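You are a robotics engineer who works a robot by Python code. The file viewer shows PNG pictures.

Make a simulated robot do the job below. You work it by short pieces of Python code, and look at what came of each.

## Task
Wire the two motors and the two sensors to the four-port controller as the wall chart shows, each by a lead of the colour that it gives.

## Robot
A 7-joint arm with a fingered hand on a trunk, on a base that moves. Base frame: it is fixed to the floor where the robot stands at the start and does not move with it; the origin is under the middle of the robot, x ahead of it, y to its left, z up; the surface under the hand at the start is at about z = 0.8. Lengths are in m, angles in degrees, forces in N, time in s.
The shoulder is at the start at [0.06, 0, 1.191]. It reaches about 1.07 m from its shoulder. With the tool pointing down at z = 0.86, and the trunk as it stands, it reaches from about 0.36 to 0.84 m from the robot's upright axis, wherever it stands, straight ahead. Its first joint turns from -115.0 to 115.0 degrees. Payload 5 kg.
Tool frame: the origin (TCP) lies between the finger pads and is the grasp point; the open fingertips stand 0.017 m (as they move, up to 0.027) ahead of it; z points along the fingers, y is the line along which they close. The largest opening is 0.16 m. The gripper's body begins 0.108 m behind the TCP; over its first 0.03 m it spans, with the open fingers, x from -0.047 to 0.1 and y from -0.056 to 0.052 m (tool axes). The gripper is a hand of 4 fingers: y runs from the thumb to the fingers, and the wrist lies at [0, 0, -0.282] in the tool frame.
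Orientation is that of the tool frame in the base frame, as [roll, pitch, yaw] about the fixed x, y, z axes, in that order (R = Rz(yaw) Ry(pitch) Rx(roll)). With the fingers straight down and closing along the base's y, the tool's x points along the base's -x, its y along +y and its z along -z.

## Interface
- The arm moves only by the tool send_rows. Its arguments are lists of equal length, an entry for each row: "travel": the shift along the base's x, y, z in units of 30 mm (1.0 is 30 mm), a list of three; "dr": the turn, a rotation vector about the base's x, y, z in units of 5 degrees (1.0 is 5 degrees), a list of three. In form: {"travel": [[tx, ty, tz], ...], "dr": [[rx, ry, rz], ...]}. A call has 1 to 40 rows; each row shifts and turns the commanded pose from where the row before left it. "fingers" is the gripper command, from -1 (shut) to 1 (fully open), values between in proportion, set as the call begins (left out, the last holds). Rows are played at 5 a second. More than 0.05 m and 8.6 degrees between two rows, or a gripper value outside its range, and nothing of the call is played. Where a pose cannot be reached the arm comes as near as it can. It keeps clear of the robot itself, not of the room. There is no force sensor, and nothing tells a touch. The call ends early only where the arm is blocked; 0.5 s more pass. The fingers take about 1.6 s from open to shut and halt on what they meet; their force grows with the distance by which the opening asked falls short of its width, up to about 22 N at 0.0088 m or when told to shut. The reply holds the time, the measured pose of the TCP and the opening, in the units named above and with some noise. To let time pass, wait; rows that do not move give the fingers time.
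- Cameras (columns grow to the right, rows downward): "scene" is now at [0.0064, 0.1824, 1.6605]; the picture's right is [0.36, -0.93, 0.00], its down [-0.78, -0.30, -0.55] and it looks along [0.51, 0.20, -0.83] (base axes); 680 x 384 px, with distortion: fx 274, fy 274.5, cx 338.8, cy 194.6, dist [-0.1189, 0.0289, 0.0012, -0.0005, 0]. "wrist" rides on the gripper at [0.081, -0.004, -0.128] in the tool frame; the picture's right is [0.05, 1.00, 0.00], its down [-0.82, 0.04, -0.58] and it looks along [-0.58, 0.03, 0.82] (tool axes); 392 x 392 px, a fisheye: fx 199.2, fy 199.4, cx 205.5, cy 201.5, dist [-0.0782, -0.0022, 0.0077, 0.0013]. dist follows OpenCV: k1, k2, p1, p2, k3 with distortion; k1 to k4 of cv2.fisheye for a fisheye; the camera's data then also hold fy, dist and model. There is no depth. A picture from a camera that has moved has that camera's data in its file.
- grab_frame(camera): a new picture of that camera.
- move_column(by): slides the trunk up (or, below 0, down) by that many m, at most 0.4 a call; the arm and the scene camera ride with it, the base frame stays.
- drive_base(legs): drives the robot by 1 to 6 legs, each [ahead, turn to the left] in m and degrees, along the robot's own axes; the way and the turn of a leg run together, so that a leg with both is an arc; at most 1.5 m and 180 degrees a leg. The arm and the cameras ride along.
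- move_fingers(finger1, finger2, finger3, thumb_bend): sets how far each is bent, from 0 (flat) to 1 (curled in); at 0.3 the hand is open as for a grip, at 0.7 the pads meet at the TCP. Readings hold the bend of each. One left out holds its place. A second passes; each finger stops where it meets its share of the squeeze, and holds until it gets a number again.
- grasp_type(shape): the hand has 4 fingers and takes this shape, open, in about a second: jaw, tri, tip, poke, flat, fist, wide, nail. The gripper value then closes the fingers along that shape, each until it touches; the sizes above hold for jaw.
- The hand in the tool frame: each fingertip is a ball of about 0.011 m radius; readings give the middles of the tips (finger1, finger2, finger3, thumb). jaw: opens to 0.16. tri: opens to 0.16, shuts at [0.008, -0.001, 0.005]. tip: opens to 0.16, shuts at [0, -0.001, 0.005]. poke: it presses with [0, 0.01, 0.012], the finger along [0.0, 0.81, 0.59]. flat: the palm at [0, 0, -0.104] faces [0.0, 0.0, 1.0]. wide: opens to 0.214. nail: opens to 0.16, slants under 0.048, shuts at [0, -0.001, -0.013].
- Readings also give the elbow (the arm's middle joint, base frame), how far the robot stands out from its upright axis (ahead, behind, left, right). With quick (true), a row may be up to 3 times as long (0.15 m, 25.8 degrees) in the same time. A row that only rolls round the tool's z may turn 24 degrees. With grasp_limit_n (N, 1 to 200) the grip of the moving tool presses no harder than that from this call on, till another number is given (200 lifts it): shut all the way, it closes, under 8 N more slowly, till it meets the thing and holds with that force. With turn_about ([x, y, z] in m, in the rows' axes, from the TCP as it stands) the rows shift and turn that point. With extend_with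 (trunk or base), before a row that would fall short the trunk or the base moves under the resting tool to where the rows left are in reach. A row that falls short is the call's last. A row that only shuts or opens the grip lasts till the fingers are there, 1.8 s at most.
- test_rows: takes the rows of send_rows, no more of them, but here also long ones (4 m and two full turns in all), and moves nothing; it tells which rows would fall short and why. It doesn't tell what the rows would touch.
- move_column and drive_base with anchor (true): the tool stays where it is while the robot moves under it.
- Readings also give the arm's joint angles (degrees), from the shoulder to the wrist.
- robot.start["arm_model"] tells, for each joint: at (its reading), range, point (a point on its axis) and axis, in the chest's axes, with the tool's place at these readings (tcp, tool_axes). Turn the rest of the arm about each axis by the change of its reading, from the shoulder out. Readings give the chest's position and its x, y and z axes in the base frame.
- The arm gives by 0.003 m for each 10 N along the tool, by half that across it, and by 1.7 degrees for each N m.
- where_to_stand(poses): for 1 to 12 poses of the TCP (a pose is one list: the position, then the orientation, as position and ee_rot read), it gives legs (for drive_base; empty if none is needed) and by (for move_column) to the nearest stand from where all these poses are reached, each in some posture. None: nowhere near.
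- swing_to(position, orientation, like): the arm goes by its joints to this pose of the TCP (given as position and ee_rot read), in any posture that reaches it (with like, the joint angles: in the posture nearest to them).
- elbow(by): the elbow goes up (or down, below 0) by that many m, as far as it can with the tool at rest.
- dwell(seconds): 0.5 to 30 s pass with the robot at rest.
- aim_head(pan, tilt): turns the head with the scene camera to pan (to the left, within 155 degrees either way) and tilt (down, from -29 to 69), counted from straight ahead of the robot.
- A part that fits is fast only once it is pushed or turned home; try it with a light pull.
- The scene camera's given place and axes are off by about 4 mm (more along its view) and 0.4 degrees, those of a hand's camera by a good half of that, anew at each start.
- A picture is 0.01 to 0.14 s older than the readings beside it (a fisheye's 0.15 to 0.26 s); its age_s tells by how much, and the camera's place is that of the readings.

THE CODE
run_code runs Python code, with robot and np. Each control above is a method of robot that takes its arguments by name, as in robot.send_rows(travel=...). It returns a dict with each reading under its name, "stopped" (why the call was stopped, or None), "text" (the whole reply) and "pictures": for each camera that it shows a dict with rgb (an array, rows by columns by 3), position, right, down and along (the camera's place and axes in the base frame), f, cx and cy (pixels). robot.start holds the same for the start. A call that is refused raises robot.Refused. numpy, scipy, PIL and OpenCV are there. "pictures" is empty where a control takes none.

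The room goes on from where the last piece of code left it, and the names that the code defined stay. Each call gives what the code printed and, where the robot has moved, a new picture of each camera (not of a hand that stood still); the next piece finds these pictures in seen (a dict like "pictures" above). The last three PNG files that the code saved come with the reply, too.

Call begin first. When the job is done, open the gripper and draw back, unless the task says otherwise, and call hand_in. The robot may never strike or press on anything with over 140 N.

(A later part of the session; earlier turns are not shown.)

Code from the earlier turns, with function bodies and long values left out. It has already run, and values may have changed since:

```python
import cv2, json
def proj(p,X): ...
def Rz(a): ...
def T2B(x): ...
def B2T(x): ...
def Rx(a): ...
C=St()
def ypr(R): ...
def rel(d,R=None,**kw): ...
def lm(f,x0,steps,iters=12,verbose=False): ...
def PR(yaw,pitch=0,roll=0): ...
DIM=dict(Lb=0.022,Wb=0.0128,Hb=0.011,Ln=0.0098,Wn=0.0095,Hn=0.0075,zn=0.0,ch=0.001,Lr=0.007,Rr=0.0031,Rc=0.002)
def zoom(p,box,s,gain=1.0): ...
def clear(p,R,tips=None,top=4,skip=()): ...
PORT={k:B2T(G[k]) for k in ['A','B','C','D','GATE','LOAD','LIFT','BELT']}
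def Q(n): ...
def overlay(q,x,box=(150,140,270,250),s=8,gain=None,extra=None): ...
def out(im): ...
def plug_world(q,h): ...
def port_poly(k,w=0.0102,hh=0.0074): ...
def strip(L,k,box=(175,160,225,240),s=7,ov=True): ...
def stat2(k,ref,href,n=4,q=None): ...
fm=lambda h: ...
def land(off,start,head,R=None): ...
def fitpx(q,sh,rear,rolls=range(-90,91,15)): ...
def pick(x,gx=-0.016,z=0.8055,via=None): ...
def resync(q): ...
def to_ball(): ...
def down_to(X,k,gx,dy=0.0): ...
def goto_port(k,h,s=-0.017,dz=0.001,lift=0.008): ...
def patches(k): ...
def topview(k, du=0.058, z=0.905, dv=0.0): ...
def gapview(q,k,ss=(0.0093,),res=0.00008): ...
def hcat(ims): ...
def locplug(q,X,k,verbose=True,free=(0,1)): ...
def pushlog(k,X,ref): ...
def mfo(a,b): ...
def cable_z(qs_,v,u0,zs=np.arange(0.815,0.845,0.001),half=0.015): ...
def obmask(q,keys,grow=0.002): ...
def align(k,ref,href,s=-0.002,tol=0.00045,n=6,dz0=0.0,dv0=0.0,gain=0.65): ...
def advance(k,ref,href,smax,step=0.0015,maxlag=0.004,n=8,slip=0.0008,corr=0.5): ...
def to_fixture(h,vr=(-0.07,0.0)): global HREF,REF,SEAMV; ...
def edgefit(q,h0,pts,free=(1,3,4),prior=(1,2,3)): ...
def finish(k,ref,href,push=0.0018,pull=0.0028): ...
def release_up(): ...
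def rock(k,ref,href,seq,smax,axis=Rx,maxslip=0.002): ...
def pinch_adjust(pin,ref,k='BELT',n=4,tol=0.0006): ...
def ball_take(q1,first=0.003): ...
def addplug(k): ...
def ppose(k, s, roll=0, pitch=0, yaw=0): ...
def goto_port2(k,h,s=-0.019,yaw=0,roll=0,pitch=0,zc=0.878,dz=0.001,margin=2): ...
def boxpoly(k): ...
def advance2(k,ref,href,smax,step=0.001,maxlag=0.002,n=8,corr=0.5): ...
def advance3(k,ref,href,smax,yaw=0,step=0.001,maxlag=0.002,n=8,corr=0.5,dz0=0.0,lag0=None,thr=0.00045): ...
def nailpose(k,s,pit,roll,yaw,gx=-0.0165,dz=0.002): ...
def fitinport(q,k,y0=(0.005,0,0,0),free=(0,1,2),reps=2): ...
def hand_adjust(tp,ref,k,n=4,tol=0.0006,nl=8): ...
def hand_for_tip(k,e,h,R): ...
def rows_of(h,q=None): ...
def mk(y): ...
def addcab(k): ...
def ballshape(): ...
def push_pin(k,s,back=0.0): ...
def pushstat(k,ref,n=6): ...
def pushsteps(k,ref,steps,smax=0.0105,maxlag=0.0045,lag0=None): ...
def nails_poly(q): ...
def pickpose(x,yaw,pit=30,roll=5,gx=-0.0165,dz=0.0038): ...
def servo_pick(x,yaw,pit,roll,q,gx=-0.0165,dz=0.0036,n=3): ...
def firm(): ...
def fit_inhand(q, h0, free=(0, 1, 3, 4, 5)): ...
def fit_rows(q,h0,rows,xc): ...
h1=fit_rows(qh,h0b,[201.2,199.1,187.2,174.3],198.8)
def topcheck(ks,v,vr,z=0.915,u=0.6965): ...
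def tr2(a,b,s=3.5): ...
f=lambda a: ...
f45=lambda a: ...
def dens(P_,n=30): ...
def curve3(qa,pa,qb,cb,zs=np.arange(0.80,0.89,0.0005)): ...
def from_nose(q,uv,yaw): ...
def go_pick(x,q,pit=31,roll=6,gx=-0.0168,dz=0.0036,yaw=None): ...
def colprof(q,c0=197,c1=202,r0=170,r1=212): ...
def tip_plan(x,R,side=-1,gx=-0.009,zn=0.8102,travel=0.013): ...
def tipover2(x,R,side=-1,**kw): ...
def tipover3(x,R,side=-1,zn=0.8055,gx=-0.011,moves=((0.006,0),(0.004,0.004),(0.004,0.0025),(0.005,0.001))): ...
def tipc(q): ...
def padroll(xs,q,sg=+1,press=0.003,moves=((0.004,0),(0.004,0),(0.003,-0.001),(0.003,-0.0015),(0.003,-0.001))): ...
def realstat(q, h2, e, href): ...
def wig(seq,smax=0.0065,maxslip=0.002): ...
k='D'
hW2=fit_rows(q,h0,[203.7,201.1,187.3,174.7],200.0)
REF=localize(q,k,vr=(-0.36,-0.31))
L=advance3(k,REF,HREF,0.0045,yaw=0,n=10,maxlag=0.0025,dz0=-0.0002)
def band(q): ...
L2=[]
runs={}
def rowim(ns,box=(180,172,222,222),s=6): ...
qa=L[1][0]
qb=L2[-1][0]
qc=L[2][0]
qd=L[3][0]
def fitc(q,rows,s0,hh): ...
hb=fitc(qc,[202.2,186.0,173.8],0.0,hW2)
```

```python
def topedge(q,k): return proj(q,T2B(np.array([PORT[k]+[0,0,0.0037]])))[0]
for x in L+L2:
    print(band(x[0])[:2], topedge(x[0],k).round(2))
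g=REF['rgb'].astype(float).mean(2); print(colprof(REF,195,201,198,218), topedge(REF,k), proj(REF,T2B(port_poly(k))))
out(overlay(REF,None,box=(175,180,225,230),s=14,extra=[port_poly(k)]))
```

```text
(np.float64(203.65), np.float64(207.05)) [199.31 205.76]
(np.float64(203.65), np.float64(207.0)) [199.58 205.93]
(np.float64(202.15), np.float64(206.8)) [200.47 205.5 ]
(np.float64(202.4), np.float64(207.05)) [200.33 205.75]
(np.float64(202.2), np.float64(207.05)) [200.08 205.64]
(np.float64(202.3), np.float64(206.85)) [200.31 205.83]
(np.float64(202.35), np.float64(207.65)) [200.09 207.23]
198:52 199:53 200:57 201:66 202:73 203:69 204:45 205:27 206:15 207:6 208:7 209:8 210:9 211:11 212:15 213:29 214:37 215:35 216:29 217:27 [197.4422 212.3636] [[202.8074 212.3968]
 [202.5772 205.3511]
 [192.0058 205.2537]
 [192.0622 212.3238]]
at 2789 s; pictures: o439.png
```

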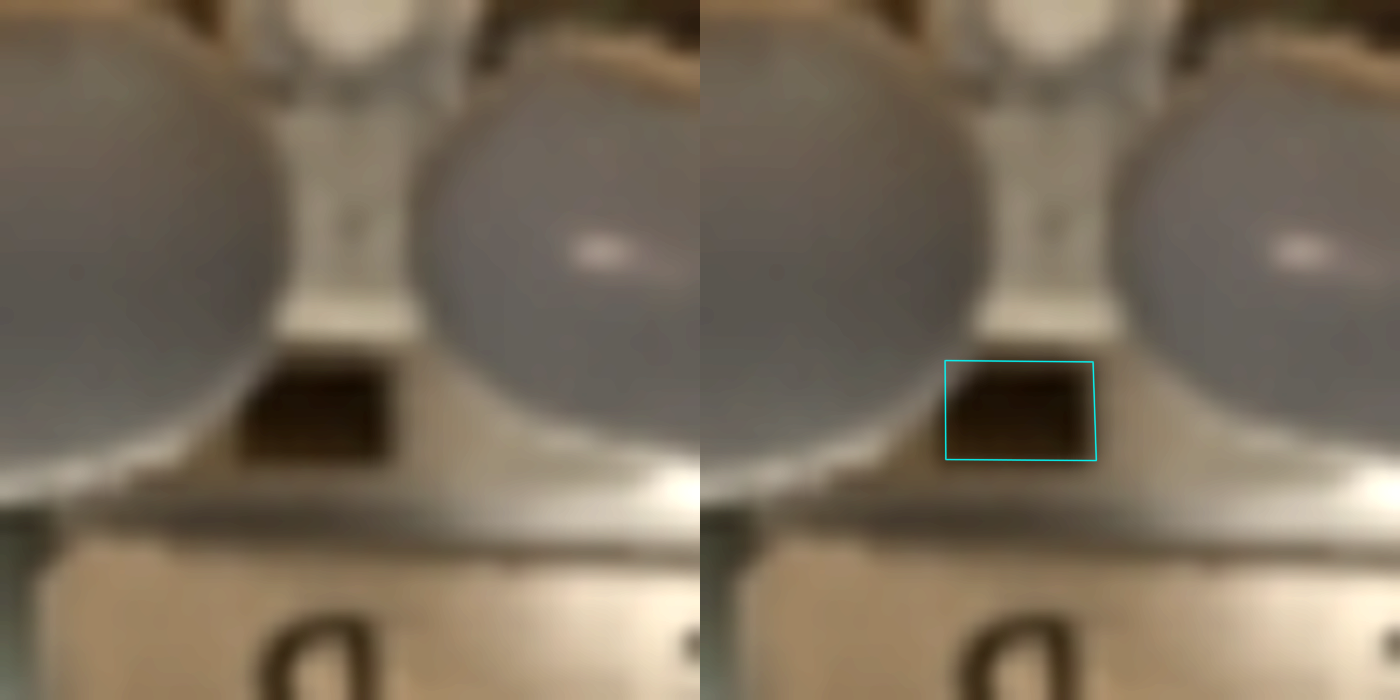

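```python
hW3=hb.copy(); hW3[1]=-0.0008
HREF=(qb,hW3)
rel([-0.002,0,0],step=0.002,verbose=False)
L=align(k,REF,HREF,s=-0.003,tol=0.0004,dz0=0.0005)
print(band(L[-1][0]),topedge(L[-1][0],k))
out(strip(L,k,s=10))
```

```text
s -2.9 dv -0.4 dz -2.6 | h [13.7 -0.9] 3.2 | lag [1.7 1.4 1.1] | trk [-0.5 -1.   1. ] 6.9 w 0.1298
s -3.8 dv 0.9 dz -0.8 | h [13.5 -0.8] 3.3 | lag [0.9 2.3 0.9] | trk [-0.6 -0.2  1.2] 6.7 w 0.1298
s -3.9 dv -0.3 dz 0.0 | h [13.4 -0.8] 3.5 | lag [0.8 1.7 0.9] | trk [-0.8  0.1  1.1] 6.9 w 0.1298
s -4.6 dv 1.0 dz -0.3 | h [13.5 -0.8] 3.5 | lag [0.1 2.8 0.2] | trk [-0.1 -0.1  0.9] 6.8 w 0.1298
s -2.5 dv -0.7 dz 0.8 | h [13.5 -0.8] 5.2 | lag [0.6 1.8 0.9] | trk [-0.1 -0.7  0.6] 6.6 w 0.1298
s -2.1 dv 0.3 dz 0.4 | h [13.4 -0.8] 5.1 | lag [1.  2.4 0.7] | trk [-0.6 -0.1  1. ] 6.8 w 0.1298
(np.float64(202.4), np.float64(206.3), array([46, 47, 48, 50, 56, 54, 37, 12,  3, 13, 21, 25, 25, 25, 29, 38, 46, 49])) [198.9088 203.6848]
at 2796 s; pictures: scene, wrist, o440.png
```

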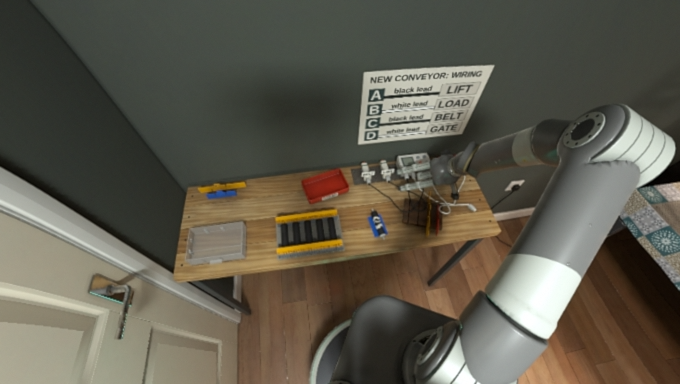

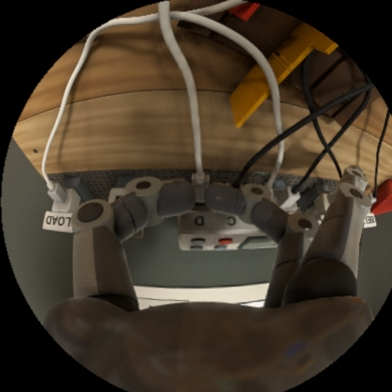

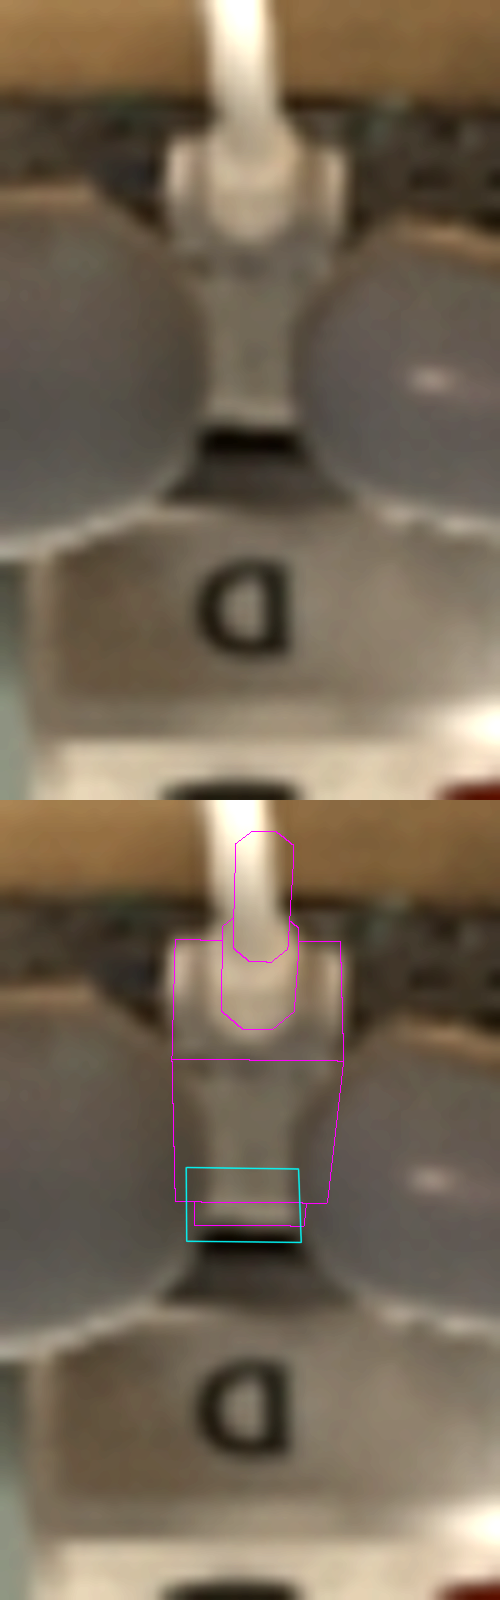

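```python
def adv4(smax,dz0,dv0=0.0,n=8,step=0.0008,maxlag=0.003,lag0=None,nose0=None,dn=0.45,corr=0.5):
    L=[]; q,h0,e=stat2(k,REF,HREF); nose0=nose0 or band(q)[0]
    if lag0 is None: lag0=(q['hand'][0]-B2T(C.p))[0]
    for i in range(n):
        ee=e[1:]-[dv0,dz0]; d=np.r_[step,-ee*corr*(np.abs(ee)>0.0004)]
        rel(d,step=0.002,verbose=False); q,h2,e=stat2(k,REF,HREF); L.append((q,h2,e))
        try: b=band(q); print('    ',b[0],b[2])
        except Exception: b=(nose0,)
        if e[0]<0.0005 and abs(b[0]-nose0)>dn: print('nose moved'); break
        if h0[0]-h2[0]>0.0008: print('slip'); break
        if e[0]>=smax: print('reached'); break
        if lag0-(q['hand'][0]-B2T(C.p))[0]>maxlag: print('lag'); break
    return L
rel([0,0,0.0005],step=0.002,verbose=False)
L=adv4(0.003,0.0011,n=9,maxlag=0.0035)
out(strip(L[-6:],k,s=6))
```

```text
s -2.0 dv 0.2 dz 1.4 | h [13.5 -0.9] 4.6 | lag [1.  2.3 1.1] | trk [-0.3  0.2  0. ] 6.9 w 0.1298
s -1.0 dv 0.1 dz 1.2 | h [13.5 -0.8] 5.0 | lag [1.3 2.1 0.9] | trk [-0.8  0.4  0.8] 6.7 w 0.1298
     202.25 [45 46 46 49 55 55 38 15 15 23 27 27 27 34 46 55 57 58]
s -0.2 dv -0.2 dz 1.2 | h [13.4 -0.7] 6.2 | lag [1.4 1.7 1. ] | trk [-1.5 -0.1  0.7] 6.4 w 0.1298
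     202.4 [46 47 47 49 57 59 45 22 20 24 25 26 30 39 50 57 57 56]
s -0.2 dv -0.2 dz 1.2 | h [13.4 -0.8] 5.9 | lag [0.6 1.8 1. ] | trk [-1.5 -0.   0.7] 6.5 w 0.1298
     202.45 [44 44 44 46 54 56 42 20 18 22 23 24 29 38 48 55 54 54]
s 0.5 dv -0.3 dz 1.1 | h [13.4 -0.7] 6.3 | lag [0.5 1.6 0.9] | trk [-0.7  0.5  0.4] 6.4 w 0.1298
     202.35 [43 43 42 44 50 51 39 21 19 23 24 25 31 38 46 53 54 49]
s 1.0 dv -0.1 dz 1.3 | h [13.3 -0.8] 7.1 | lag [0.2 1.9 1.1] | trk [-0.5  0.4  0.9] 6.4 w 0.1298
     201.8 [43 43 43 47 52 42 27 14 14 16 16 19 31 44 53 59 59 46]
s 1.3 dv -0.2 dz 1.4 | h [13.3 -0.7] 7.4 | lag [-0.3  1.8  1.2] | trk [ 0.1 -0.2  1. ] 6.4 w 0.1298
     201.5 [44 43 44 48 52 39 23 15 15 15 15 21 38 48 52 55 53 39]
s 1.4 dv 0.0 dz 1.5 | h [13.4 -0.7] 7.1 | lag [-1.   2.   1.3] | trk [ 0.  -0.2  1. ] 6.6 w 0.1298
     201.3 [44 44 44 48 53 35 16 12 12 12 12 20 37 48 53 55 54 37]
s 1.8 dv 0.3 dz 1.6 | h [13.3 -0.7] 7.3 | lag [-1.4  2.2  1.7] | trk [-1.4 -0.8  1.4] 6.7 w 0.1297
     201.0 [43 43 44 47 47 29 13 13 15 15 20 31 42 49 53 54 50 30]
s 2.2 dv 0.5 dz 1.2 | h [13.4 -0.6] 7.1 | lag [-1.8  2.3  1.4] | trk [-1.3 -0.   1.1] 6.7 w 0.1297
     201.3 [43 43 43 46 50 33 17 13 13 12 11 19 37 46 50 52 51 36]
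at 2805 s; pictures: scene, wrist, o441.png
```

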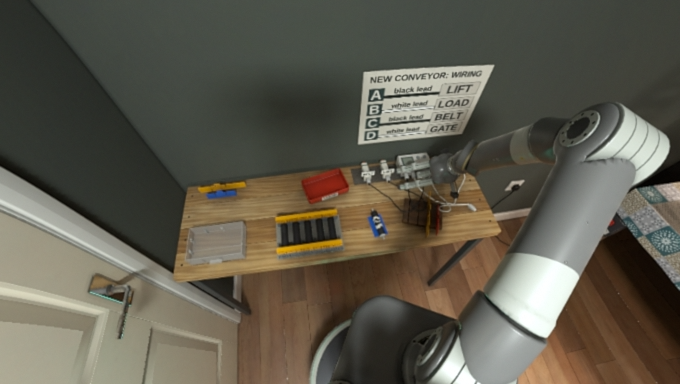

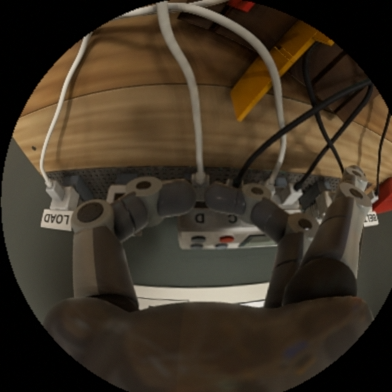

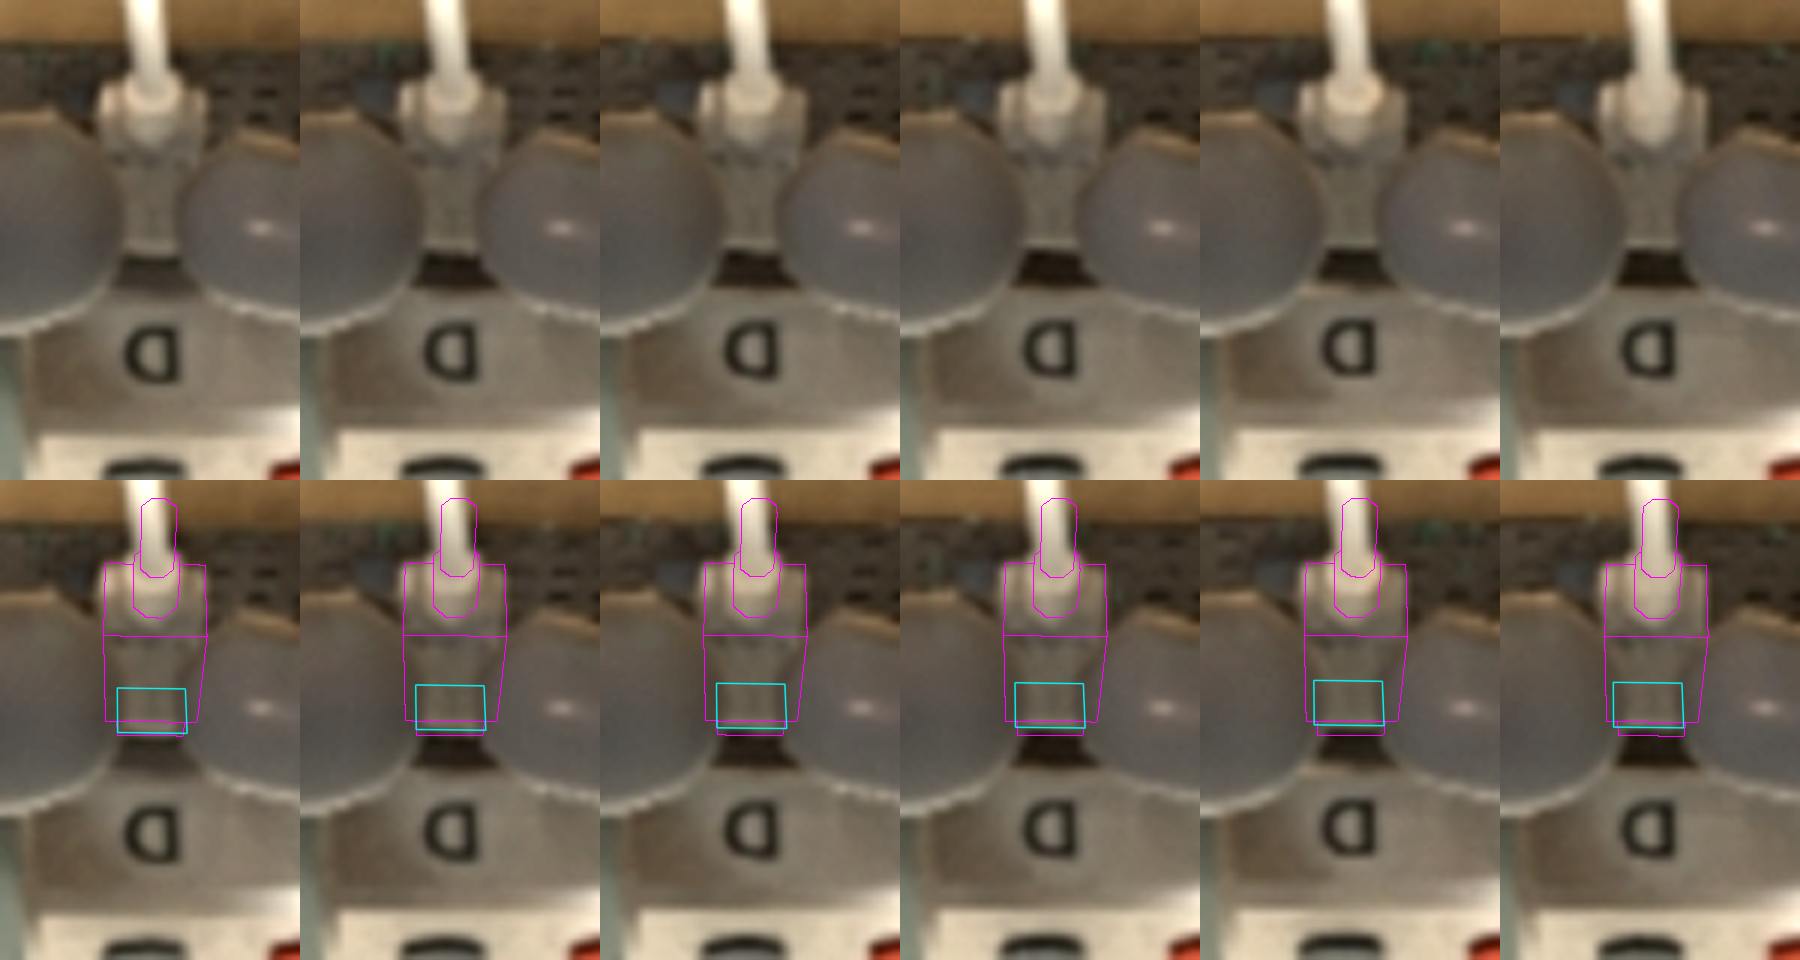

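```python
qn=L[-1][0]; p,R=qn['hand']; T_=np.array(C.last['fingertips'])
print(np.round(p,4),ypr(R))
for du in (0,0.004,0.007):
    for dy,dr in ((0,0),(2,0),(0,3),(2,3)):
        Rd=Rz(dy)@Rx(dr); pt=PORT[k]+[0.001,0,0]
        print(du,dy,dr,clear(pt+Rd@(p+[du,0,0]-pt),Rd@R,tips=T_,top=4))
L=adv4(0.005,0.0011,n=2,maxlag=0.0012,step=0.0006)
```

```text
[ 0.6535 -0.2793  0.8413] [ 2.6804 28.0174  3.2436]
0 0 0 [(6.2, 'f3', 'LIFTlab'), (6.4, 'f2', 'plugC'), (6.9, 'f2tip', 'plugC'), (7.1, 'f2', 'cabC')]
0 2 0 [(7.1, 'f2', 'plugC'), (7.6, 'f2', 'cabC'), (7.8, 'f2tip', 'plugC'), (10.0, 'f3', 'LIFTlab')]
0 0 3 [(7.4, 'f2', 'plugC'), (7.7, 'f2tip', 'plugC'), (8.4, 'f2', 'cabC'), (10.4, 'f3', 'LIFTlab')]
0 2 3 [(8.0, 'f2', 'plugC'), (8.6, 'f2tip', 'plugC'), (8.9, 'f2', 'cabC'), (11.5, 'f2tip', 'cabC')]
0.004 0 0 [(3.4, 'f3', 'LIFTlab'), (4.3, 'f2', 'plugC'), (5.2, 'f2tip', 'plugC'), (7.1, 'f2', 'cabC')]
0.004 2 0 [(4.8, 'f2', 'plugC'), (6.0, 'f2tip', 'plugC'), (6.7, 'f3', 'LIFTlab'), (7.5, 'f2', 'cabC')]
0.004 0 3 [(5.4, 'f2', 'plugC'), (6.1, 'f2tip', 'plugC'), (8.2, 'f3', 'LIFTlab'), (8.4, 'f2', 'cabC')]
0.004 2 3 [(5.9, 'f2', 'plugC'), (6.9, 'f2tip', 'plugC'), (8.9, 'f2', 'cabC'), (10.7, 'f3', 'LIFTlab')]
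0.007 0 0 [(1.6, 'f3', 'LIFTlab'), (3.3, 'f2', 'plugC'), (4.6, 'f2tip', 'plugC'), (7.1, 'f2', 'cabC')]
0.007 2 0 [(3.7, 'f2', 'plugC'), (4.4, 'f3', 'LIFTlab'), (5.2, 'f2tip', 'plugC'), (7.5, 'f2', 'cabC')]
0.007 0 3 [(4.4, 'f2', 'plugC'), (5.5, 'f2tip', 'plugC'), (6.9, 'f3', 'LIFTlab'), (8.4, 'f2', 'cabC')]
0.007 2 3 [(4.8, 'f2', 'plugC'), (6.2, 'f2tip', 'plugC'), (8.8, 'f2', 'cabC'), (8.9, 'f3', 'LIFTlab')]
s 2.2 dv 0.5 dz 1.2 | h [13.4 -0.6] 7.3 | lag [-1.8  2.3  1.4] | trk [-1.3  0.   1.1] 6.7 w 0.1297
s 2.2 dv 0.5 dz 1.2 | h [13.4 -0.6] 7.3 | lag [-2.4  2.6  1.4] | trk [-1.3  0.   1.1] 6.7 w 0.1297
     201.25 [43 43 43 46 50 34 16 13 13 12 11 19 37 46 51 53 51 37]
s 2.8 dv 0.3 dz 1.2 | h [13.2 -0.6] 7.4 | lag [-2.1  2.6  1.6] | trk [-1.3 -1.1  1.1] 7.1 w 0.1296
     200.6 [41 41 42 41 34 21 11 12 13 14 28 43 44 47 51 50 41 24]
at 2807 s; pictures: scene, wrist
```

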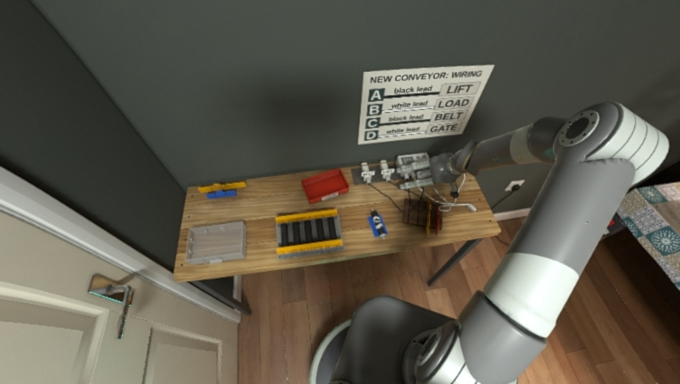

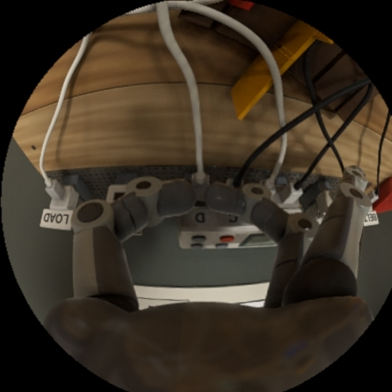

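```python
L=wig([('z',-2,0.0003),('z',2,0.0003),('x',1.5,0.0003),('x',-1.5,0.0003),('z',-2,0.0003),('z',2,0.0003)],smax=0.0075,maxslip=0.002)
out(strip(L[-6:],k,s=6))
```

```text
s 3.3 dv 0.3 dz 1.5 | h [13.3 -0.6] 7.7 | lag [-1.9  2.6  1.8] | trk [-0.3 -0.1  1. ] 6.9 w 0.1297
   z-2.0 real s 2.9 slip 0.8
s 3.4 dv 0.3 dz 1.5 | h [13.3 -0.5] 7.4 | lag [-2.3  2.4  1.8] | trk [-0.5 -0.9  0.9] 6.9 w 0.1293
   z+2.0 real s 3.0 slip 0.8
s 3.5 dv 0.6 dz 1.7 | h [13.3 -0.4] 7.8 | lag [-2.5  2.6  2. ] | trk [-1.7 -0.7  1.1] 6.9 w 0.1292
   x+1.5 real s 3.1 slip 0.7
s 4.7 dv 0.2 dz 2.8 | h [13.3 -0.5] 8.2 | lag [-1.6  2.4  3. ] | trk [-1.2 -0.3  1.1] 7.0 w 0.1295
   x-1.5 real s 4.2 slip 0.8
s 4.4 dv 0.1 dz 2.4 | h [13.  -0.6] 8.7 | lag [-1.8  2.4  2.8] | trk [-0.5 -0.5  1.2] 7.3 w 0.1295
   z-2.0 real s 3.7 slip 1.3
s 4.7 dv 0.2 dz 2.0 | h [13.1 -0.5] 8.8 | lag [-2.1  2.4  2.3] | trk [-1.4 -0.5  0.9] 7.1 w 0.1295
   z+2.0 real s 4.2 slip 1.0
at 2813 s; pictures: scene, wrist, o442.png
```

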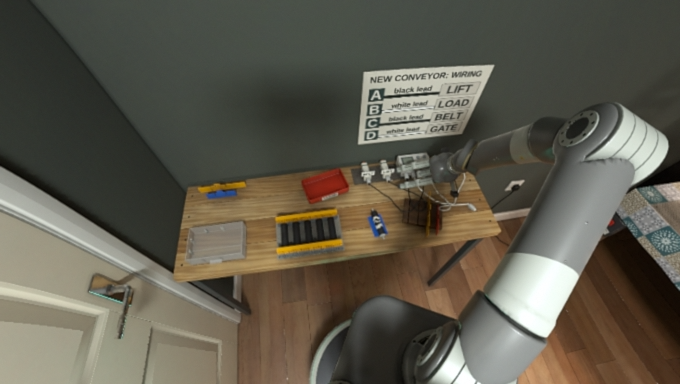

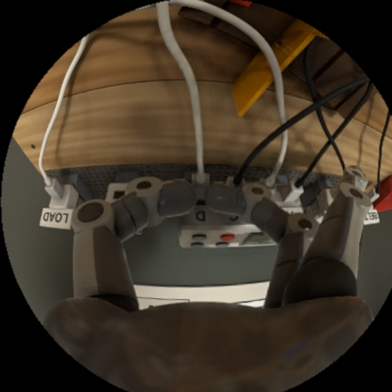

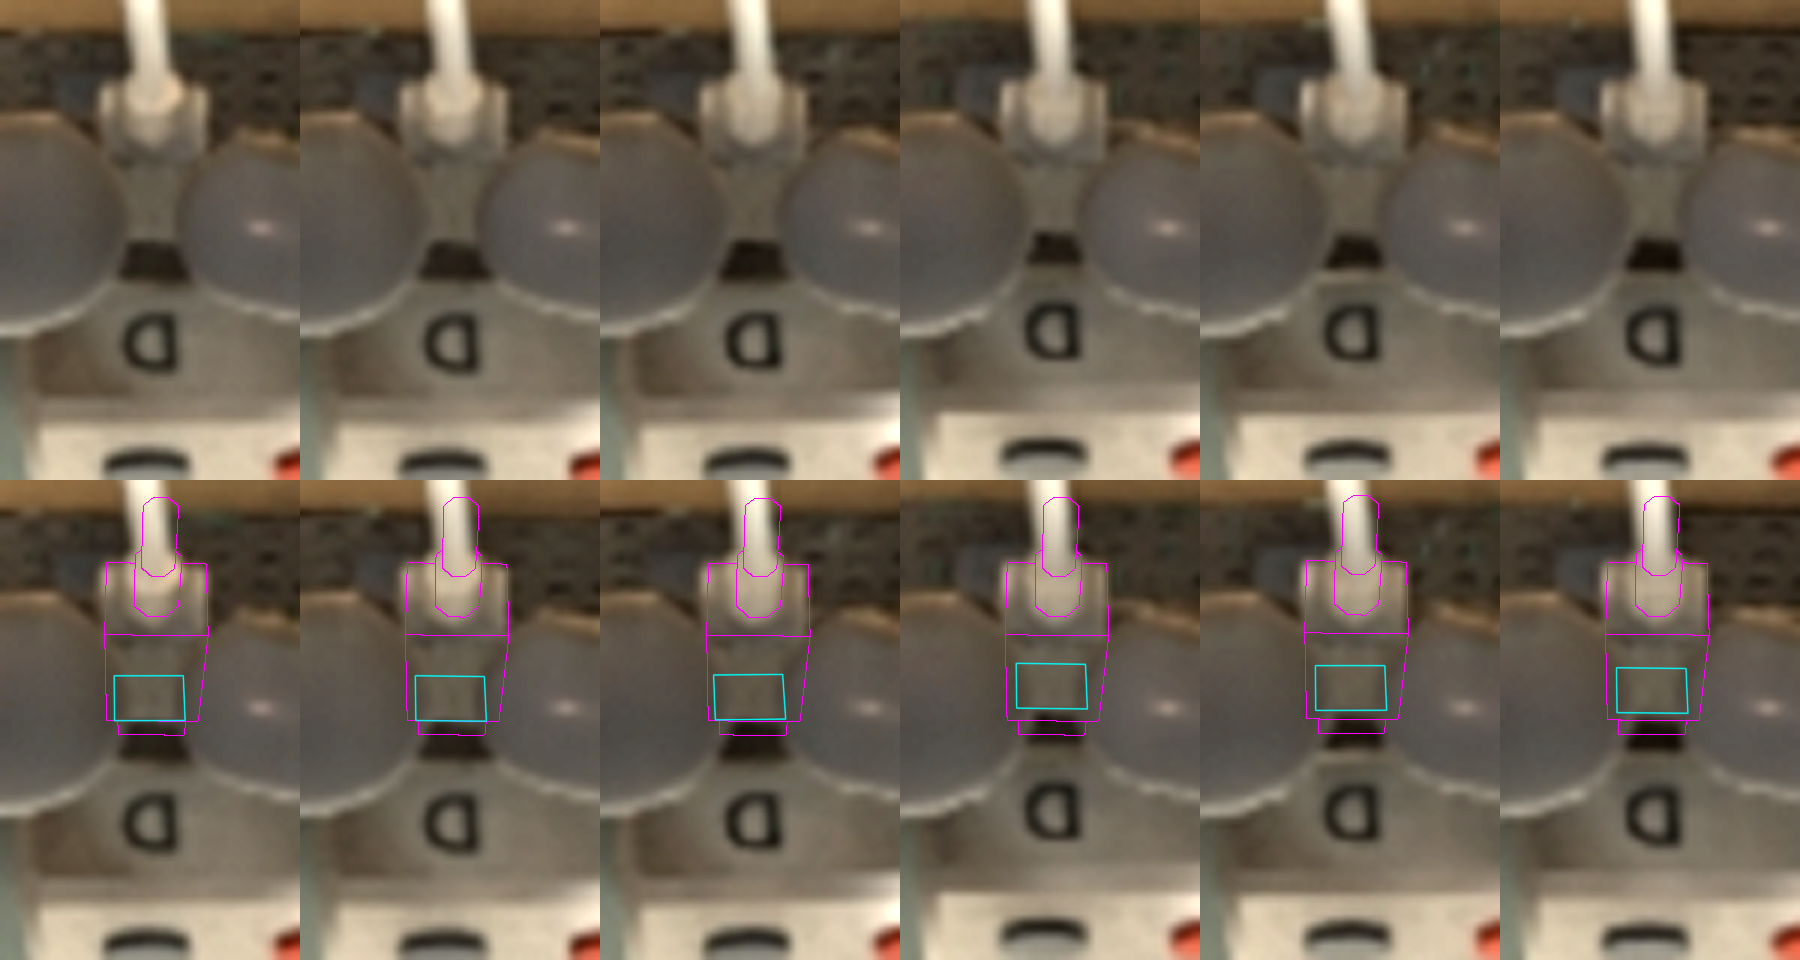

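```python
L=wig([('h',-1,0.0002),('x',1.5,0.0003),('z',-2,0.0003),('z',2,0.0003),('x',-1.5,0.0003),('h',-0.5,0.0003)],smax=0.009,maxslip=0.0025)
out(strip(L[-6:],k,s=6))
```

```text
s 5.9 dv 0.6 dz -0.0 | h [12.7 -0. ] 8.4 | lag [-0.6  2.4  1.6] | trk [-0.7 -0.2  0.3] 6.6 w 0.1288
   h-1.0 real s 4.9 slip 1.9
s 5.9 dv 1.0 dz 0.3 | h [12.6  0.2] 8.9 | lag [-0.9  2.4  1.9] | trk [-0.5 -0.8  1.4] 6.8 w 0.1287
   x+1.5 real s 4.9 slip 2.0
s 5.8 dv 1.0 dz -0.1 | h [12.5  0.1] 9.3 | lag [-1.   2.5  1.6] | trk [-0.3 -0.6  1.1] 6.8 w 0.1287
   z-2.0 real s 4.6 slip 2.3
s 6.2 dv 1.2 dz 0.0 | h [12.6  0.3] 9.7 | lag [-1.1  2.4  1.7] | trk [-1.3 -0.3  1.7] 6.7 w 0.1287
   z+2.0 real s 5.1 slip 2.0
s 6.4 dv 0.9 dz 0.2 | h [12.6  0.1] 9.4 | lag [-1.3  2.3  1.8] | trk [-1.1  0.2  1.1] 6.8 w 0.1287
   x-1.5 real s 5.4 slip 1.9
s 6.4 dv 0.9 dz -0.2 | h [12.5  0.1] 9.5 | lag [-1.5  2.2  1.9] | trk [-1.   0.2  0.9] 6.8 w 0.1287
   h-0.5 real s 5.3 slip 2.1
at 2819 s; pictures: scene, wrist, o443.png
```

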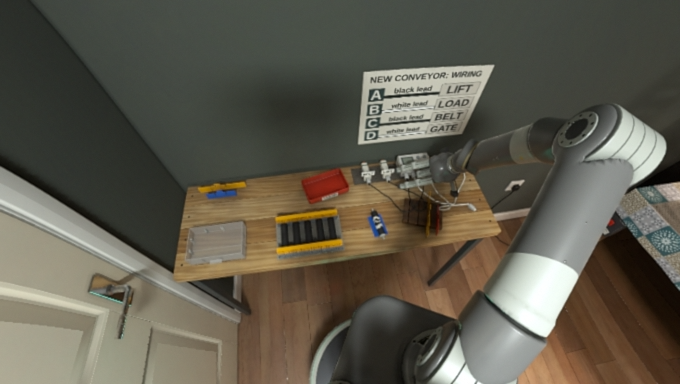

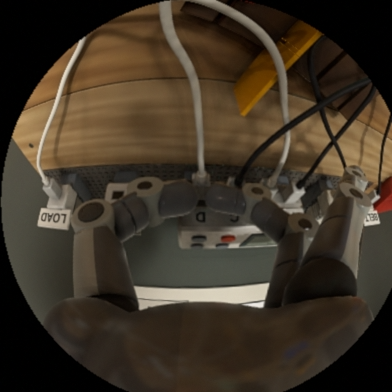

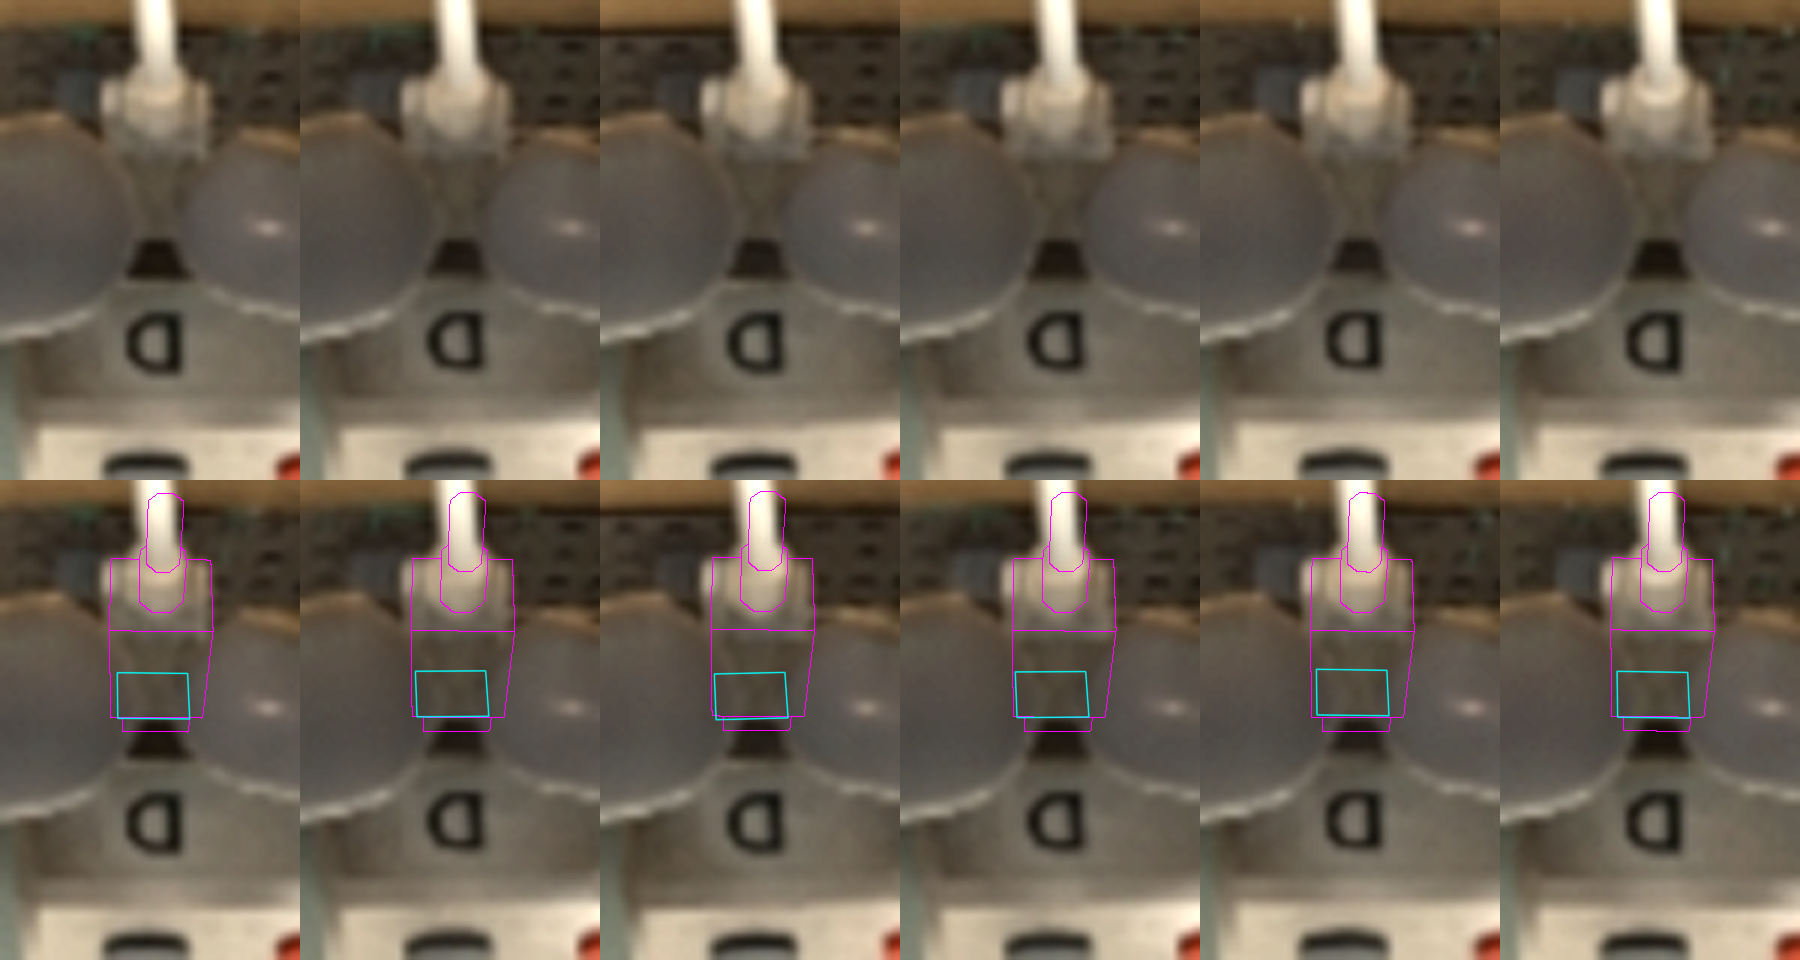

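```python
print(C.last['fingertips'])
L=wig([('z',-2,0.0004),('h',0.8,0.0003),('z',3,0.0003),('x',1.5,0.0003),('z',-2,0.0003),('h',-0.6,0.0003)],smax=0.009,maxslip=0.0032)
out(strip(L[-6:],k,s=6)); print(C.last['fingertips'], L[-1][0]['hand'][0], ypr(L[-1][0]['hand'][1]))
```

```text
[[0.0305, 0.1257, -0.0161], [0.0002, 0.0126, -0.0108], [-0.0308, 0.1256, -0.016], [-0.0003, -0.0148, -0.0141]]
s 6.8 dv 0.9 dz -0.7 | h [12.6  0.1] 9.4 | lag [-1.5  2.5  1.3] | trk [-0.1 -1.2  0.8] 6.7 w 0.1287
   z-2.0 real s 5.8 slip 1.9
s 6.7 dv 0.9 dz -0.4 | h [12.4  0.2] 9.6 | lag [-1.7  2.4  1. ] | trk [-0.2 -1.2  1. ] 6.8 w 0.1287
   h+0.8 real s 5.4 slip 2.4
s 7.3 dv 1.0 dz 0.0 | h [12.4  0.2] 9.9 | lag [-1.5  2.3  1.3] | trk [-0.4 -0.3  0.6] 7.1 w 0.1287
   z+3.0 real s 6.0 slip 2.4
s 7.3 dv 1.4 dz -0.1 | h [12.3  0.5] 10.0 | lag [-1.7  2.3  1.3] | trk [-0.6 -0.6  0.8] 7.3 w 0.1286
   x+1.5 real s 5.9 slip 2.6
s 7.5 dv 1.2 dz -0.2 | h [12.2  0.4] 10.1 | lag [-1.7  2.4  1.3] | trk [-0.9 -0.7  1.1] 7.1 w 0.1287
   z-2.0 real s 6.0 slip 2.7
s 7.5 dv 1.3 dz -0.3 | h [12.3  0.4] 10.5 | lag [-2.   2.5  1.8] | trk [-1.  -0.7  1.2] 7.3 w 0.1287
   h-0.6 real s 6.2 slip 2.6
[[0.0305, 0.1257, -0.0161], [0.0002, 0.0126, -0.0108], [-0.0308, 0.1256, -0.016], [-0.0003, -0.0148, -0.0141]] [ 0.6598 -0.2794  0.8403] [ 2.0428 28.1137  5.0282]
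at 2825 s; pictures: scene, wrist, o444.png
```

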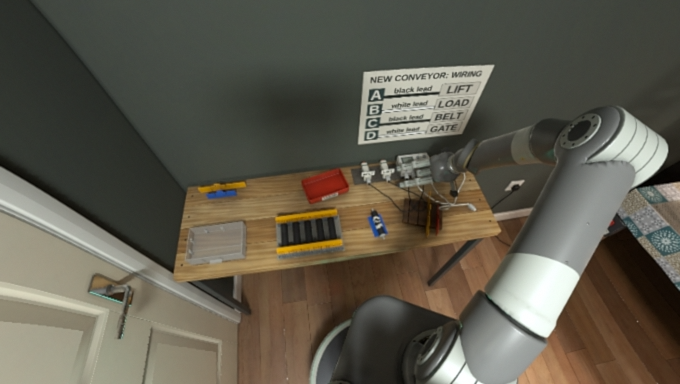

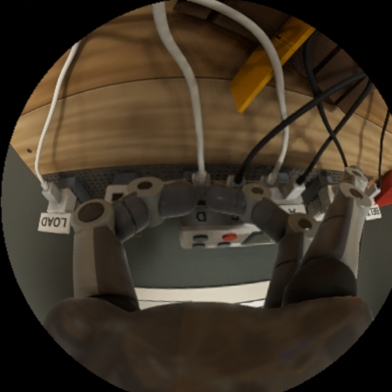

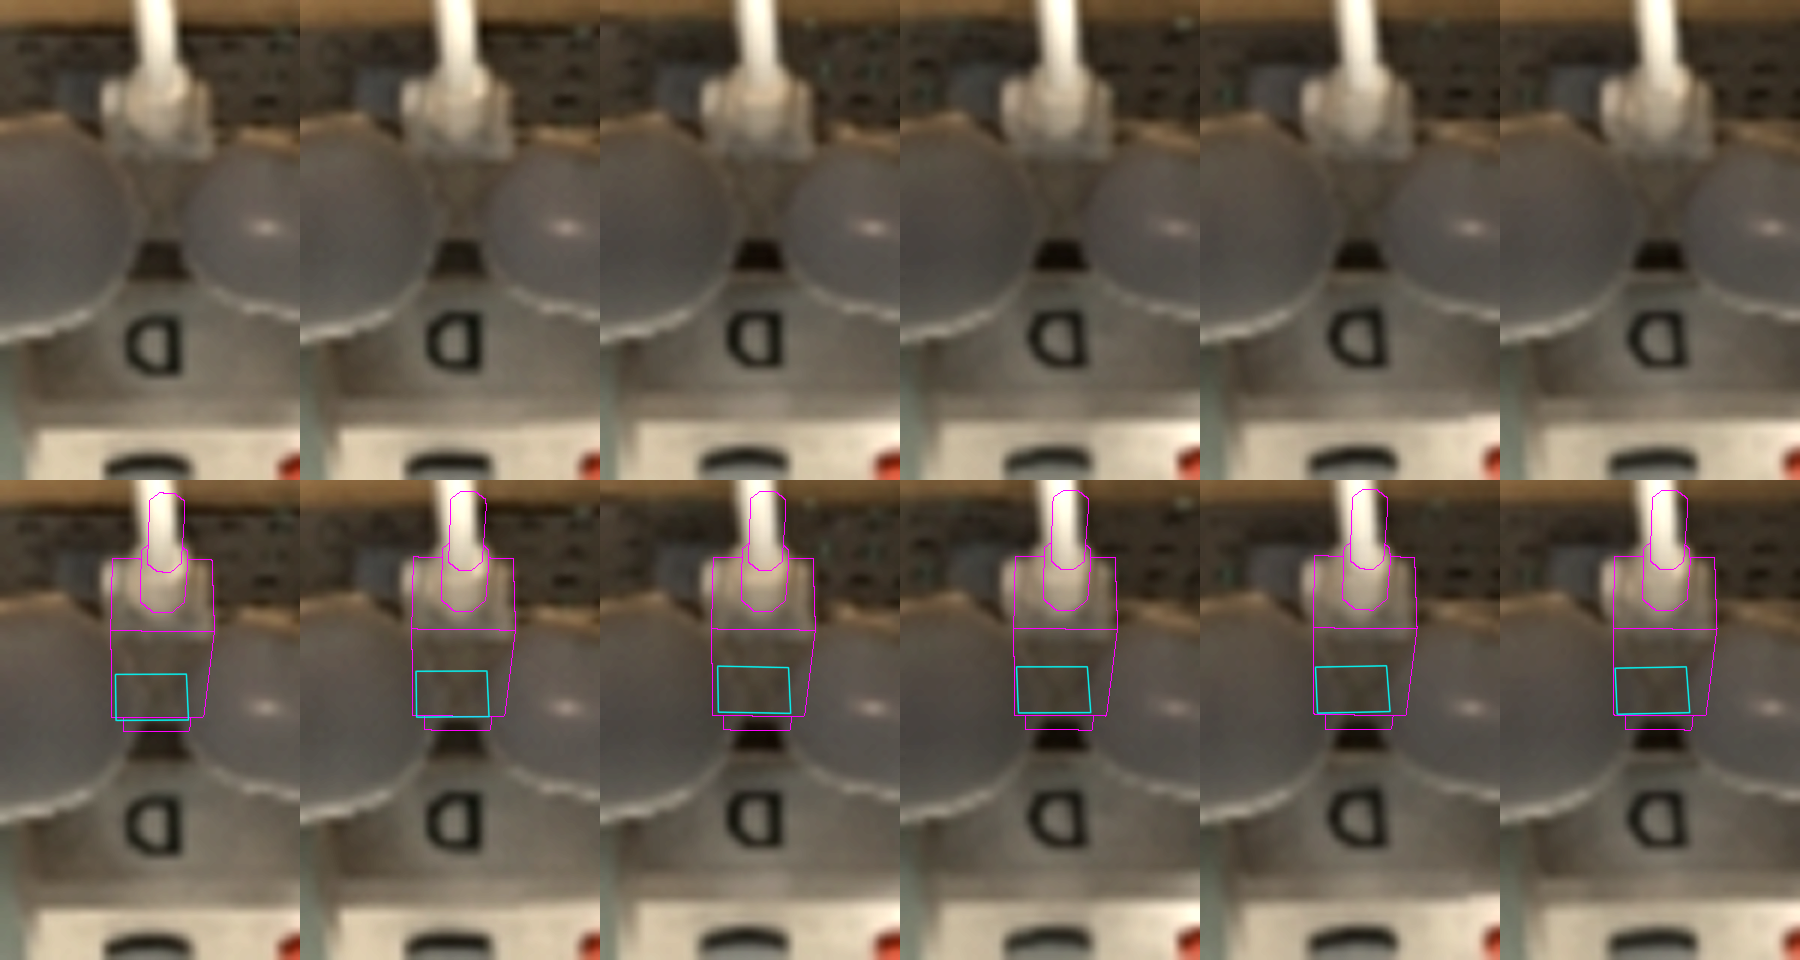

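```python
L=wig([('z',2,0.0004),('x',-1.5,0.0004),('z',-2,0.0004),('x',1.5,0.0004),('z',2,0.0004),('z',-1,0.0003)],smax=0.0095,maxslip=0.004)
out(strip(L[-6:],k,s=6)); print(C.last['fingertips']); 
for x in L: print(np.round(x[0]['hand'][0]*1e3,1), colprof(x[0],199,203,196,209))
```

```text
s 8.0 dv 1.5 dz -0.4 | h [12.5  0.5] 9.9 | lag [-2.2  2.4  1.5] | trk [ 0.1 -0.1  0.5] 7.4 w 0.1286
   z+2.0 real s 6.8 slip 2.3
s 8.6 dv 1.4 dz 0.0 | h [12.7  0.4] 10.1 | lag [-2.1  2.4  1.8] | trk [-0.2 -0.7  1.4] 7.1 w 0.1286
   x-1.5 real s 7.6 slip 1.9
s 9.2 dv 1.1 dz -0.2 | h [12.6  0.3] 10.1 | lag [-1.8  2.5  1.7] | trk [-1.4 -1.2  1.3] 7.2 w 0.1286
   z-2.0 real s 8.1 slip 2.0
s 9.4 dv 1.2 dz -0.1 | h [12.3  0.4] 10.0 | lag [-1.8  2.4  1.9] | trk [-1.5 -0.8  1.3] 7.4 w 0.1286
   x+1.5 real s 8.0 slip 2.5
s 9.5 dv 1.3 dz -0.1 | h [12.4  0.5] 10.3 | lag [-2.2  2.2  1.9] | trk [-0.2 -0.8  1.3] 7.1 w 0.1286
   z+2.0 real s 8.2 slip 2.4
s 9.7 dv 1.2 dz -0.6 | h [12.5  0.5] 10.3 | lag [-2.3  2.2  1.3] | trk [-0.7 -0.6  1.6] 7.2 w 0.1286
   z-1.0 real s 8.5 slip 2.3
[[0.0305, 0.1257, -0.0161], [0.0002, 0.0126, -0.0108], [-0.0308, 0.1256, -0.016], [0.0003, -0.0139, -0.0139]]
[ 660.2 -280.1  840. ] 196:31 197:31 198:31 199:27 200:14 201:8 202:7 203:6 204:10 205:27 206:36 207:34 208:38
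[ 660.7 -280.   840.4] 196:35 197:35 198:34 199:30 200:14 201:8 202:7 203:7 204:15 205:34 206:42 207:38 208:37
[ 661.3 -279.4  840.4] 196:33 197:33 198:34 199:31 200:17 201:10 202:10 203:12 204:22 205:35 206:38 207:33 208:33
[ 661.6 -279.5  840.4] 196:35 197:34 198:34 199:30 200:17 201:12 202:11 203:17 204:31 205:38 206:38 207:35 208:36
[ 661.8 -280.2  840.5] 196:36 197:36 198:37 199:34 200:19 201:11 202:11 203:16 204:30 205:38 206:38 207:35 208:36
[ 661.9 -279.9  839.8] 196:36 197:36 198:36 199:33 200:20 201:11 202:8 203:10 204:22 205:39 206:45 207:40 208:38
at 2831 s; pictures: scene, wrist, o445.png
```

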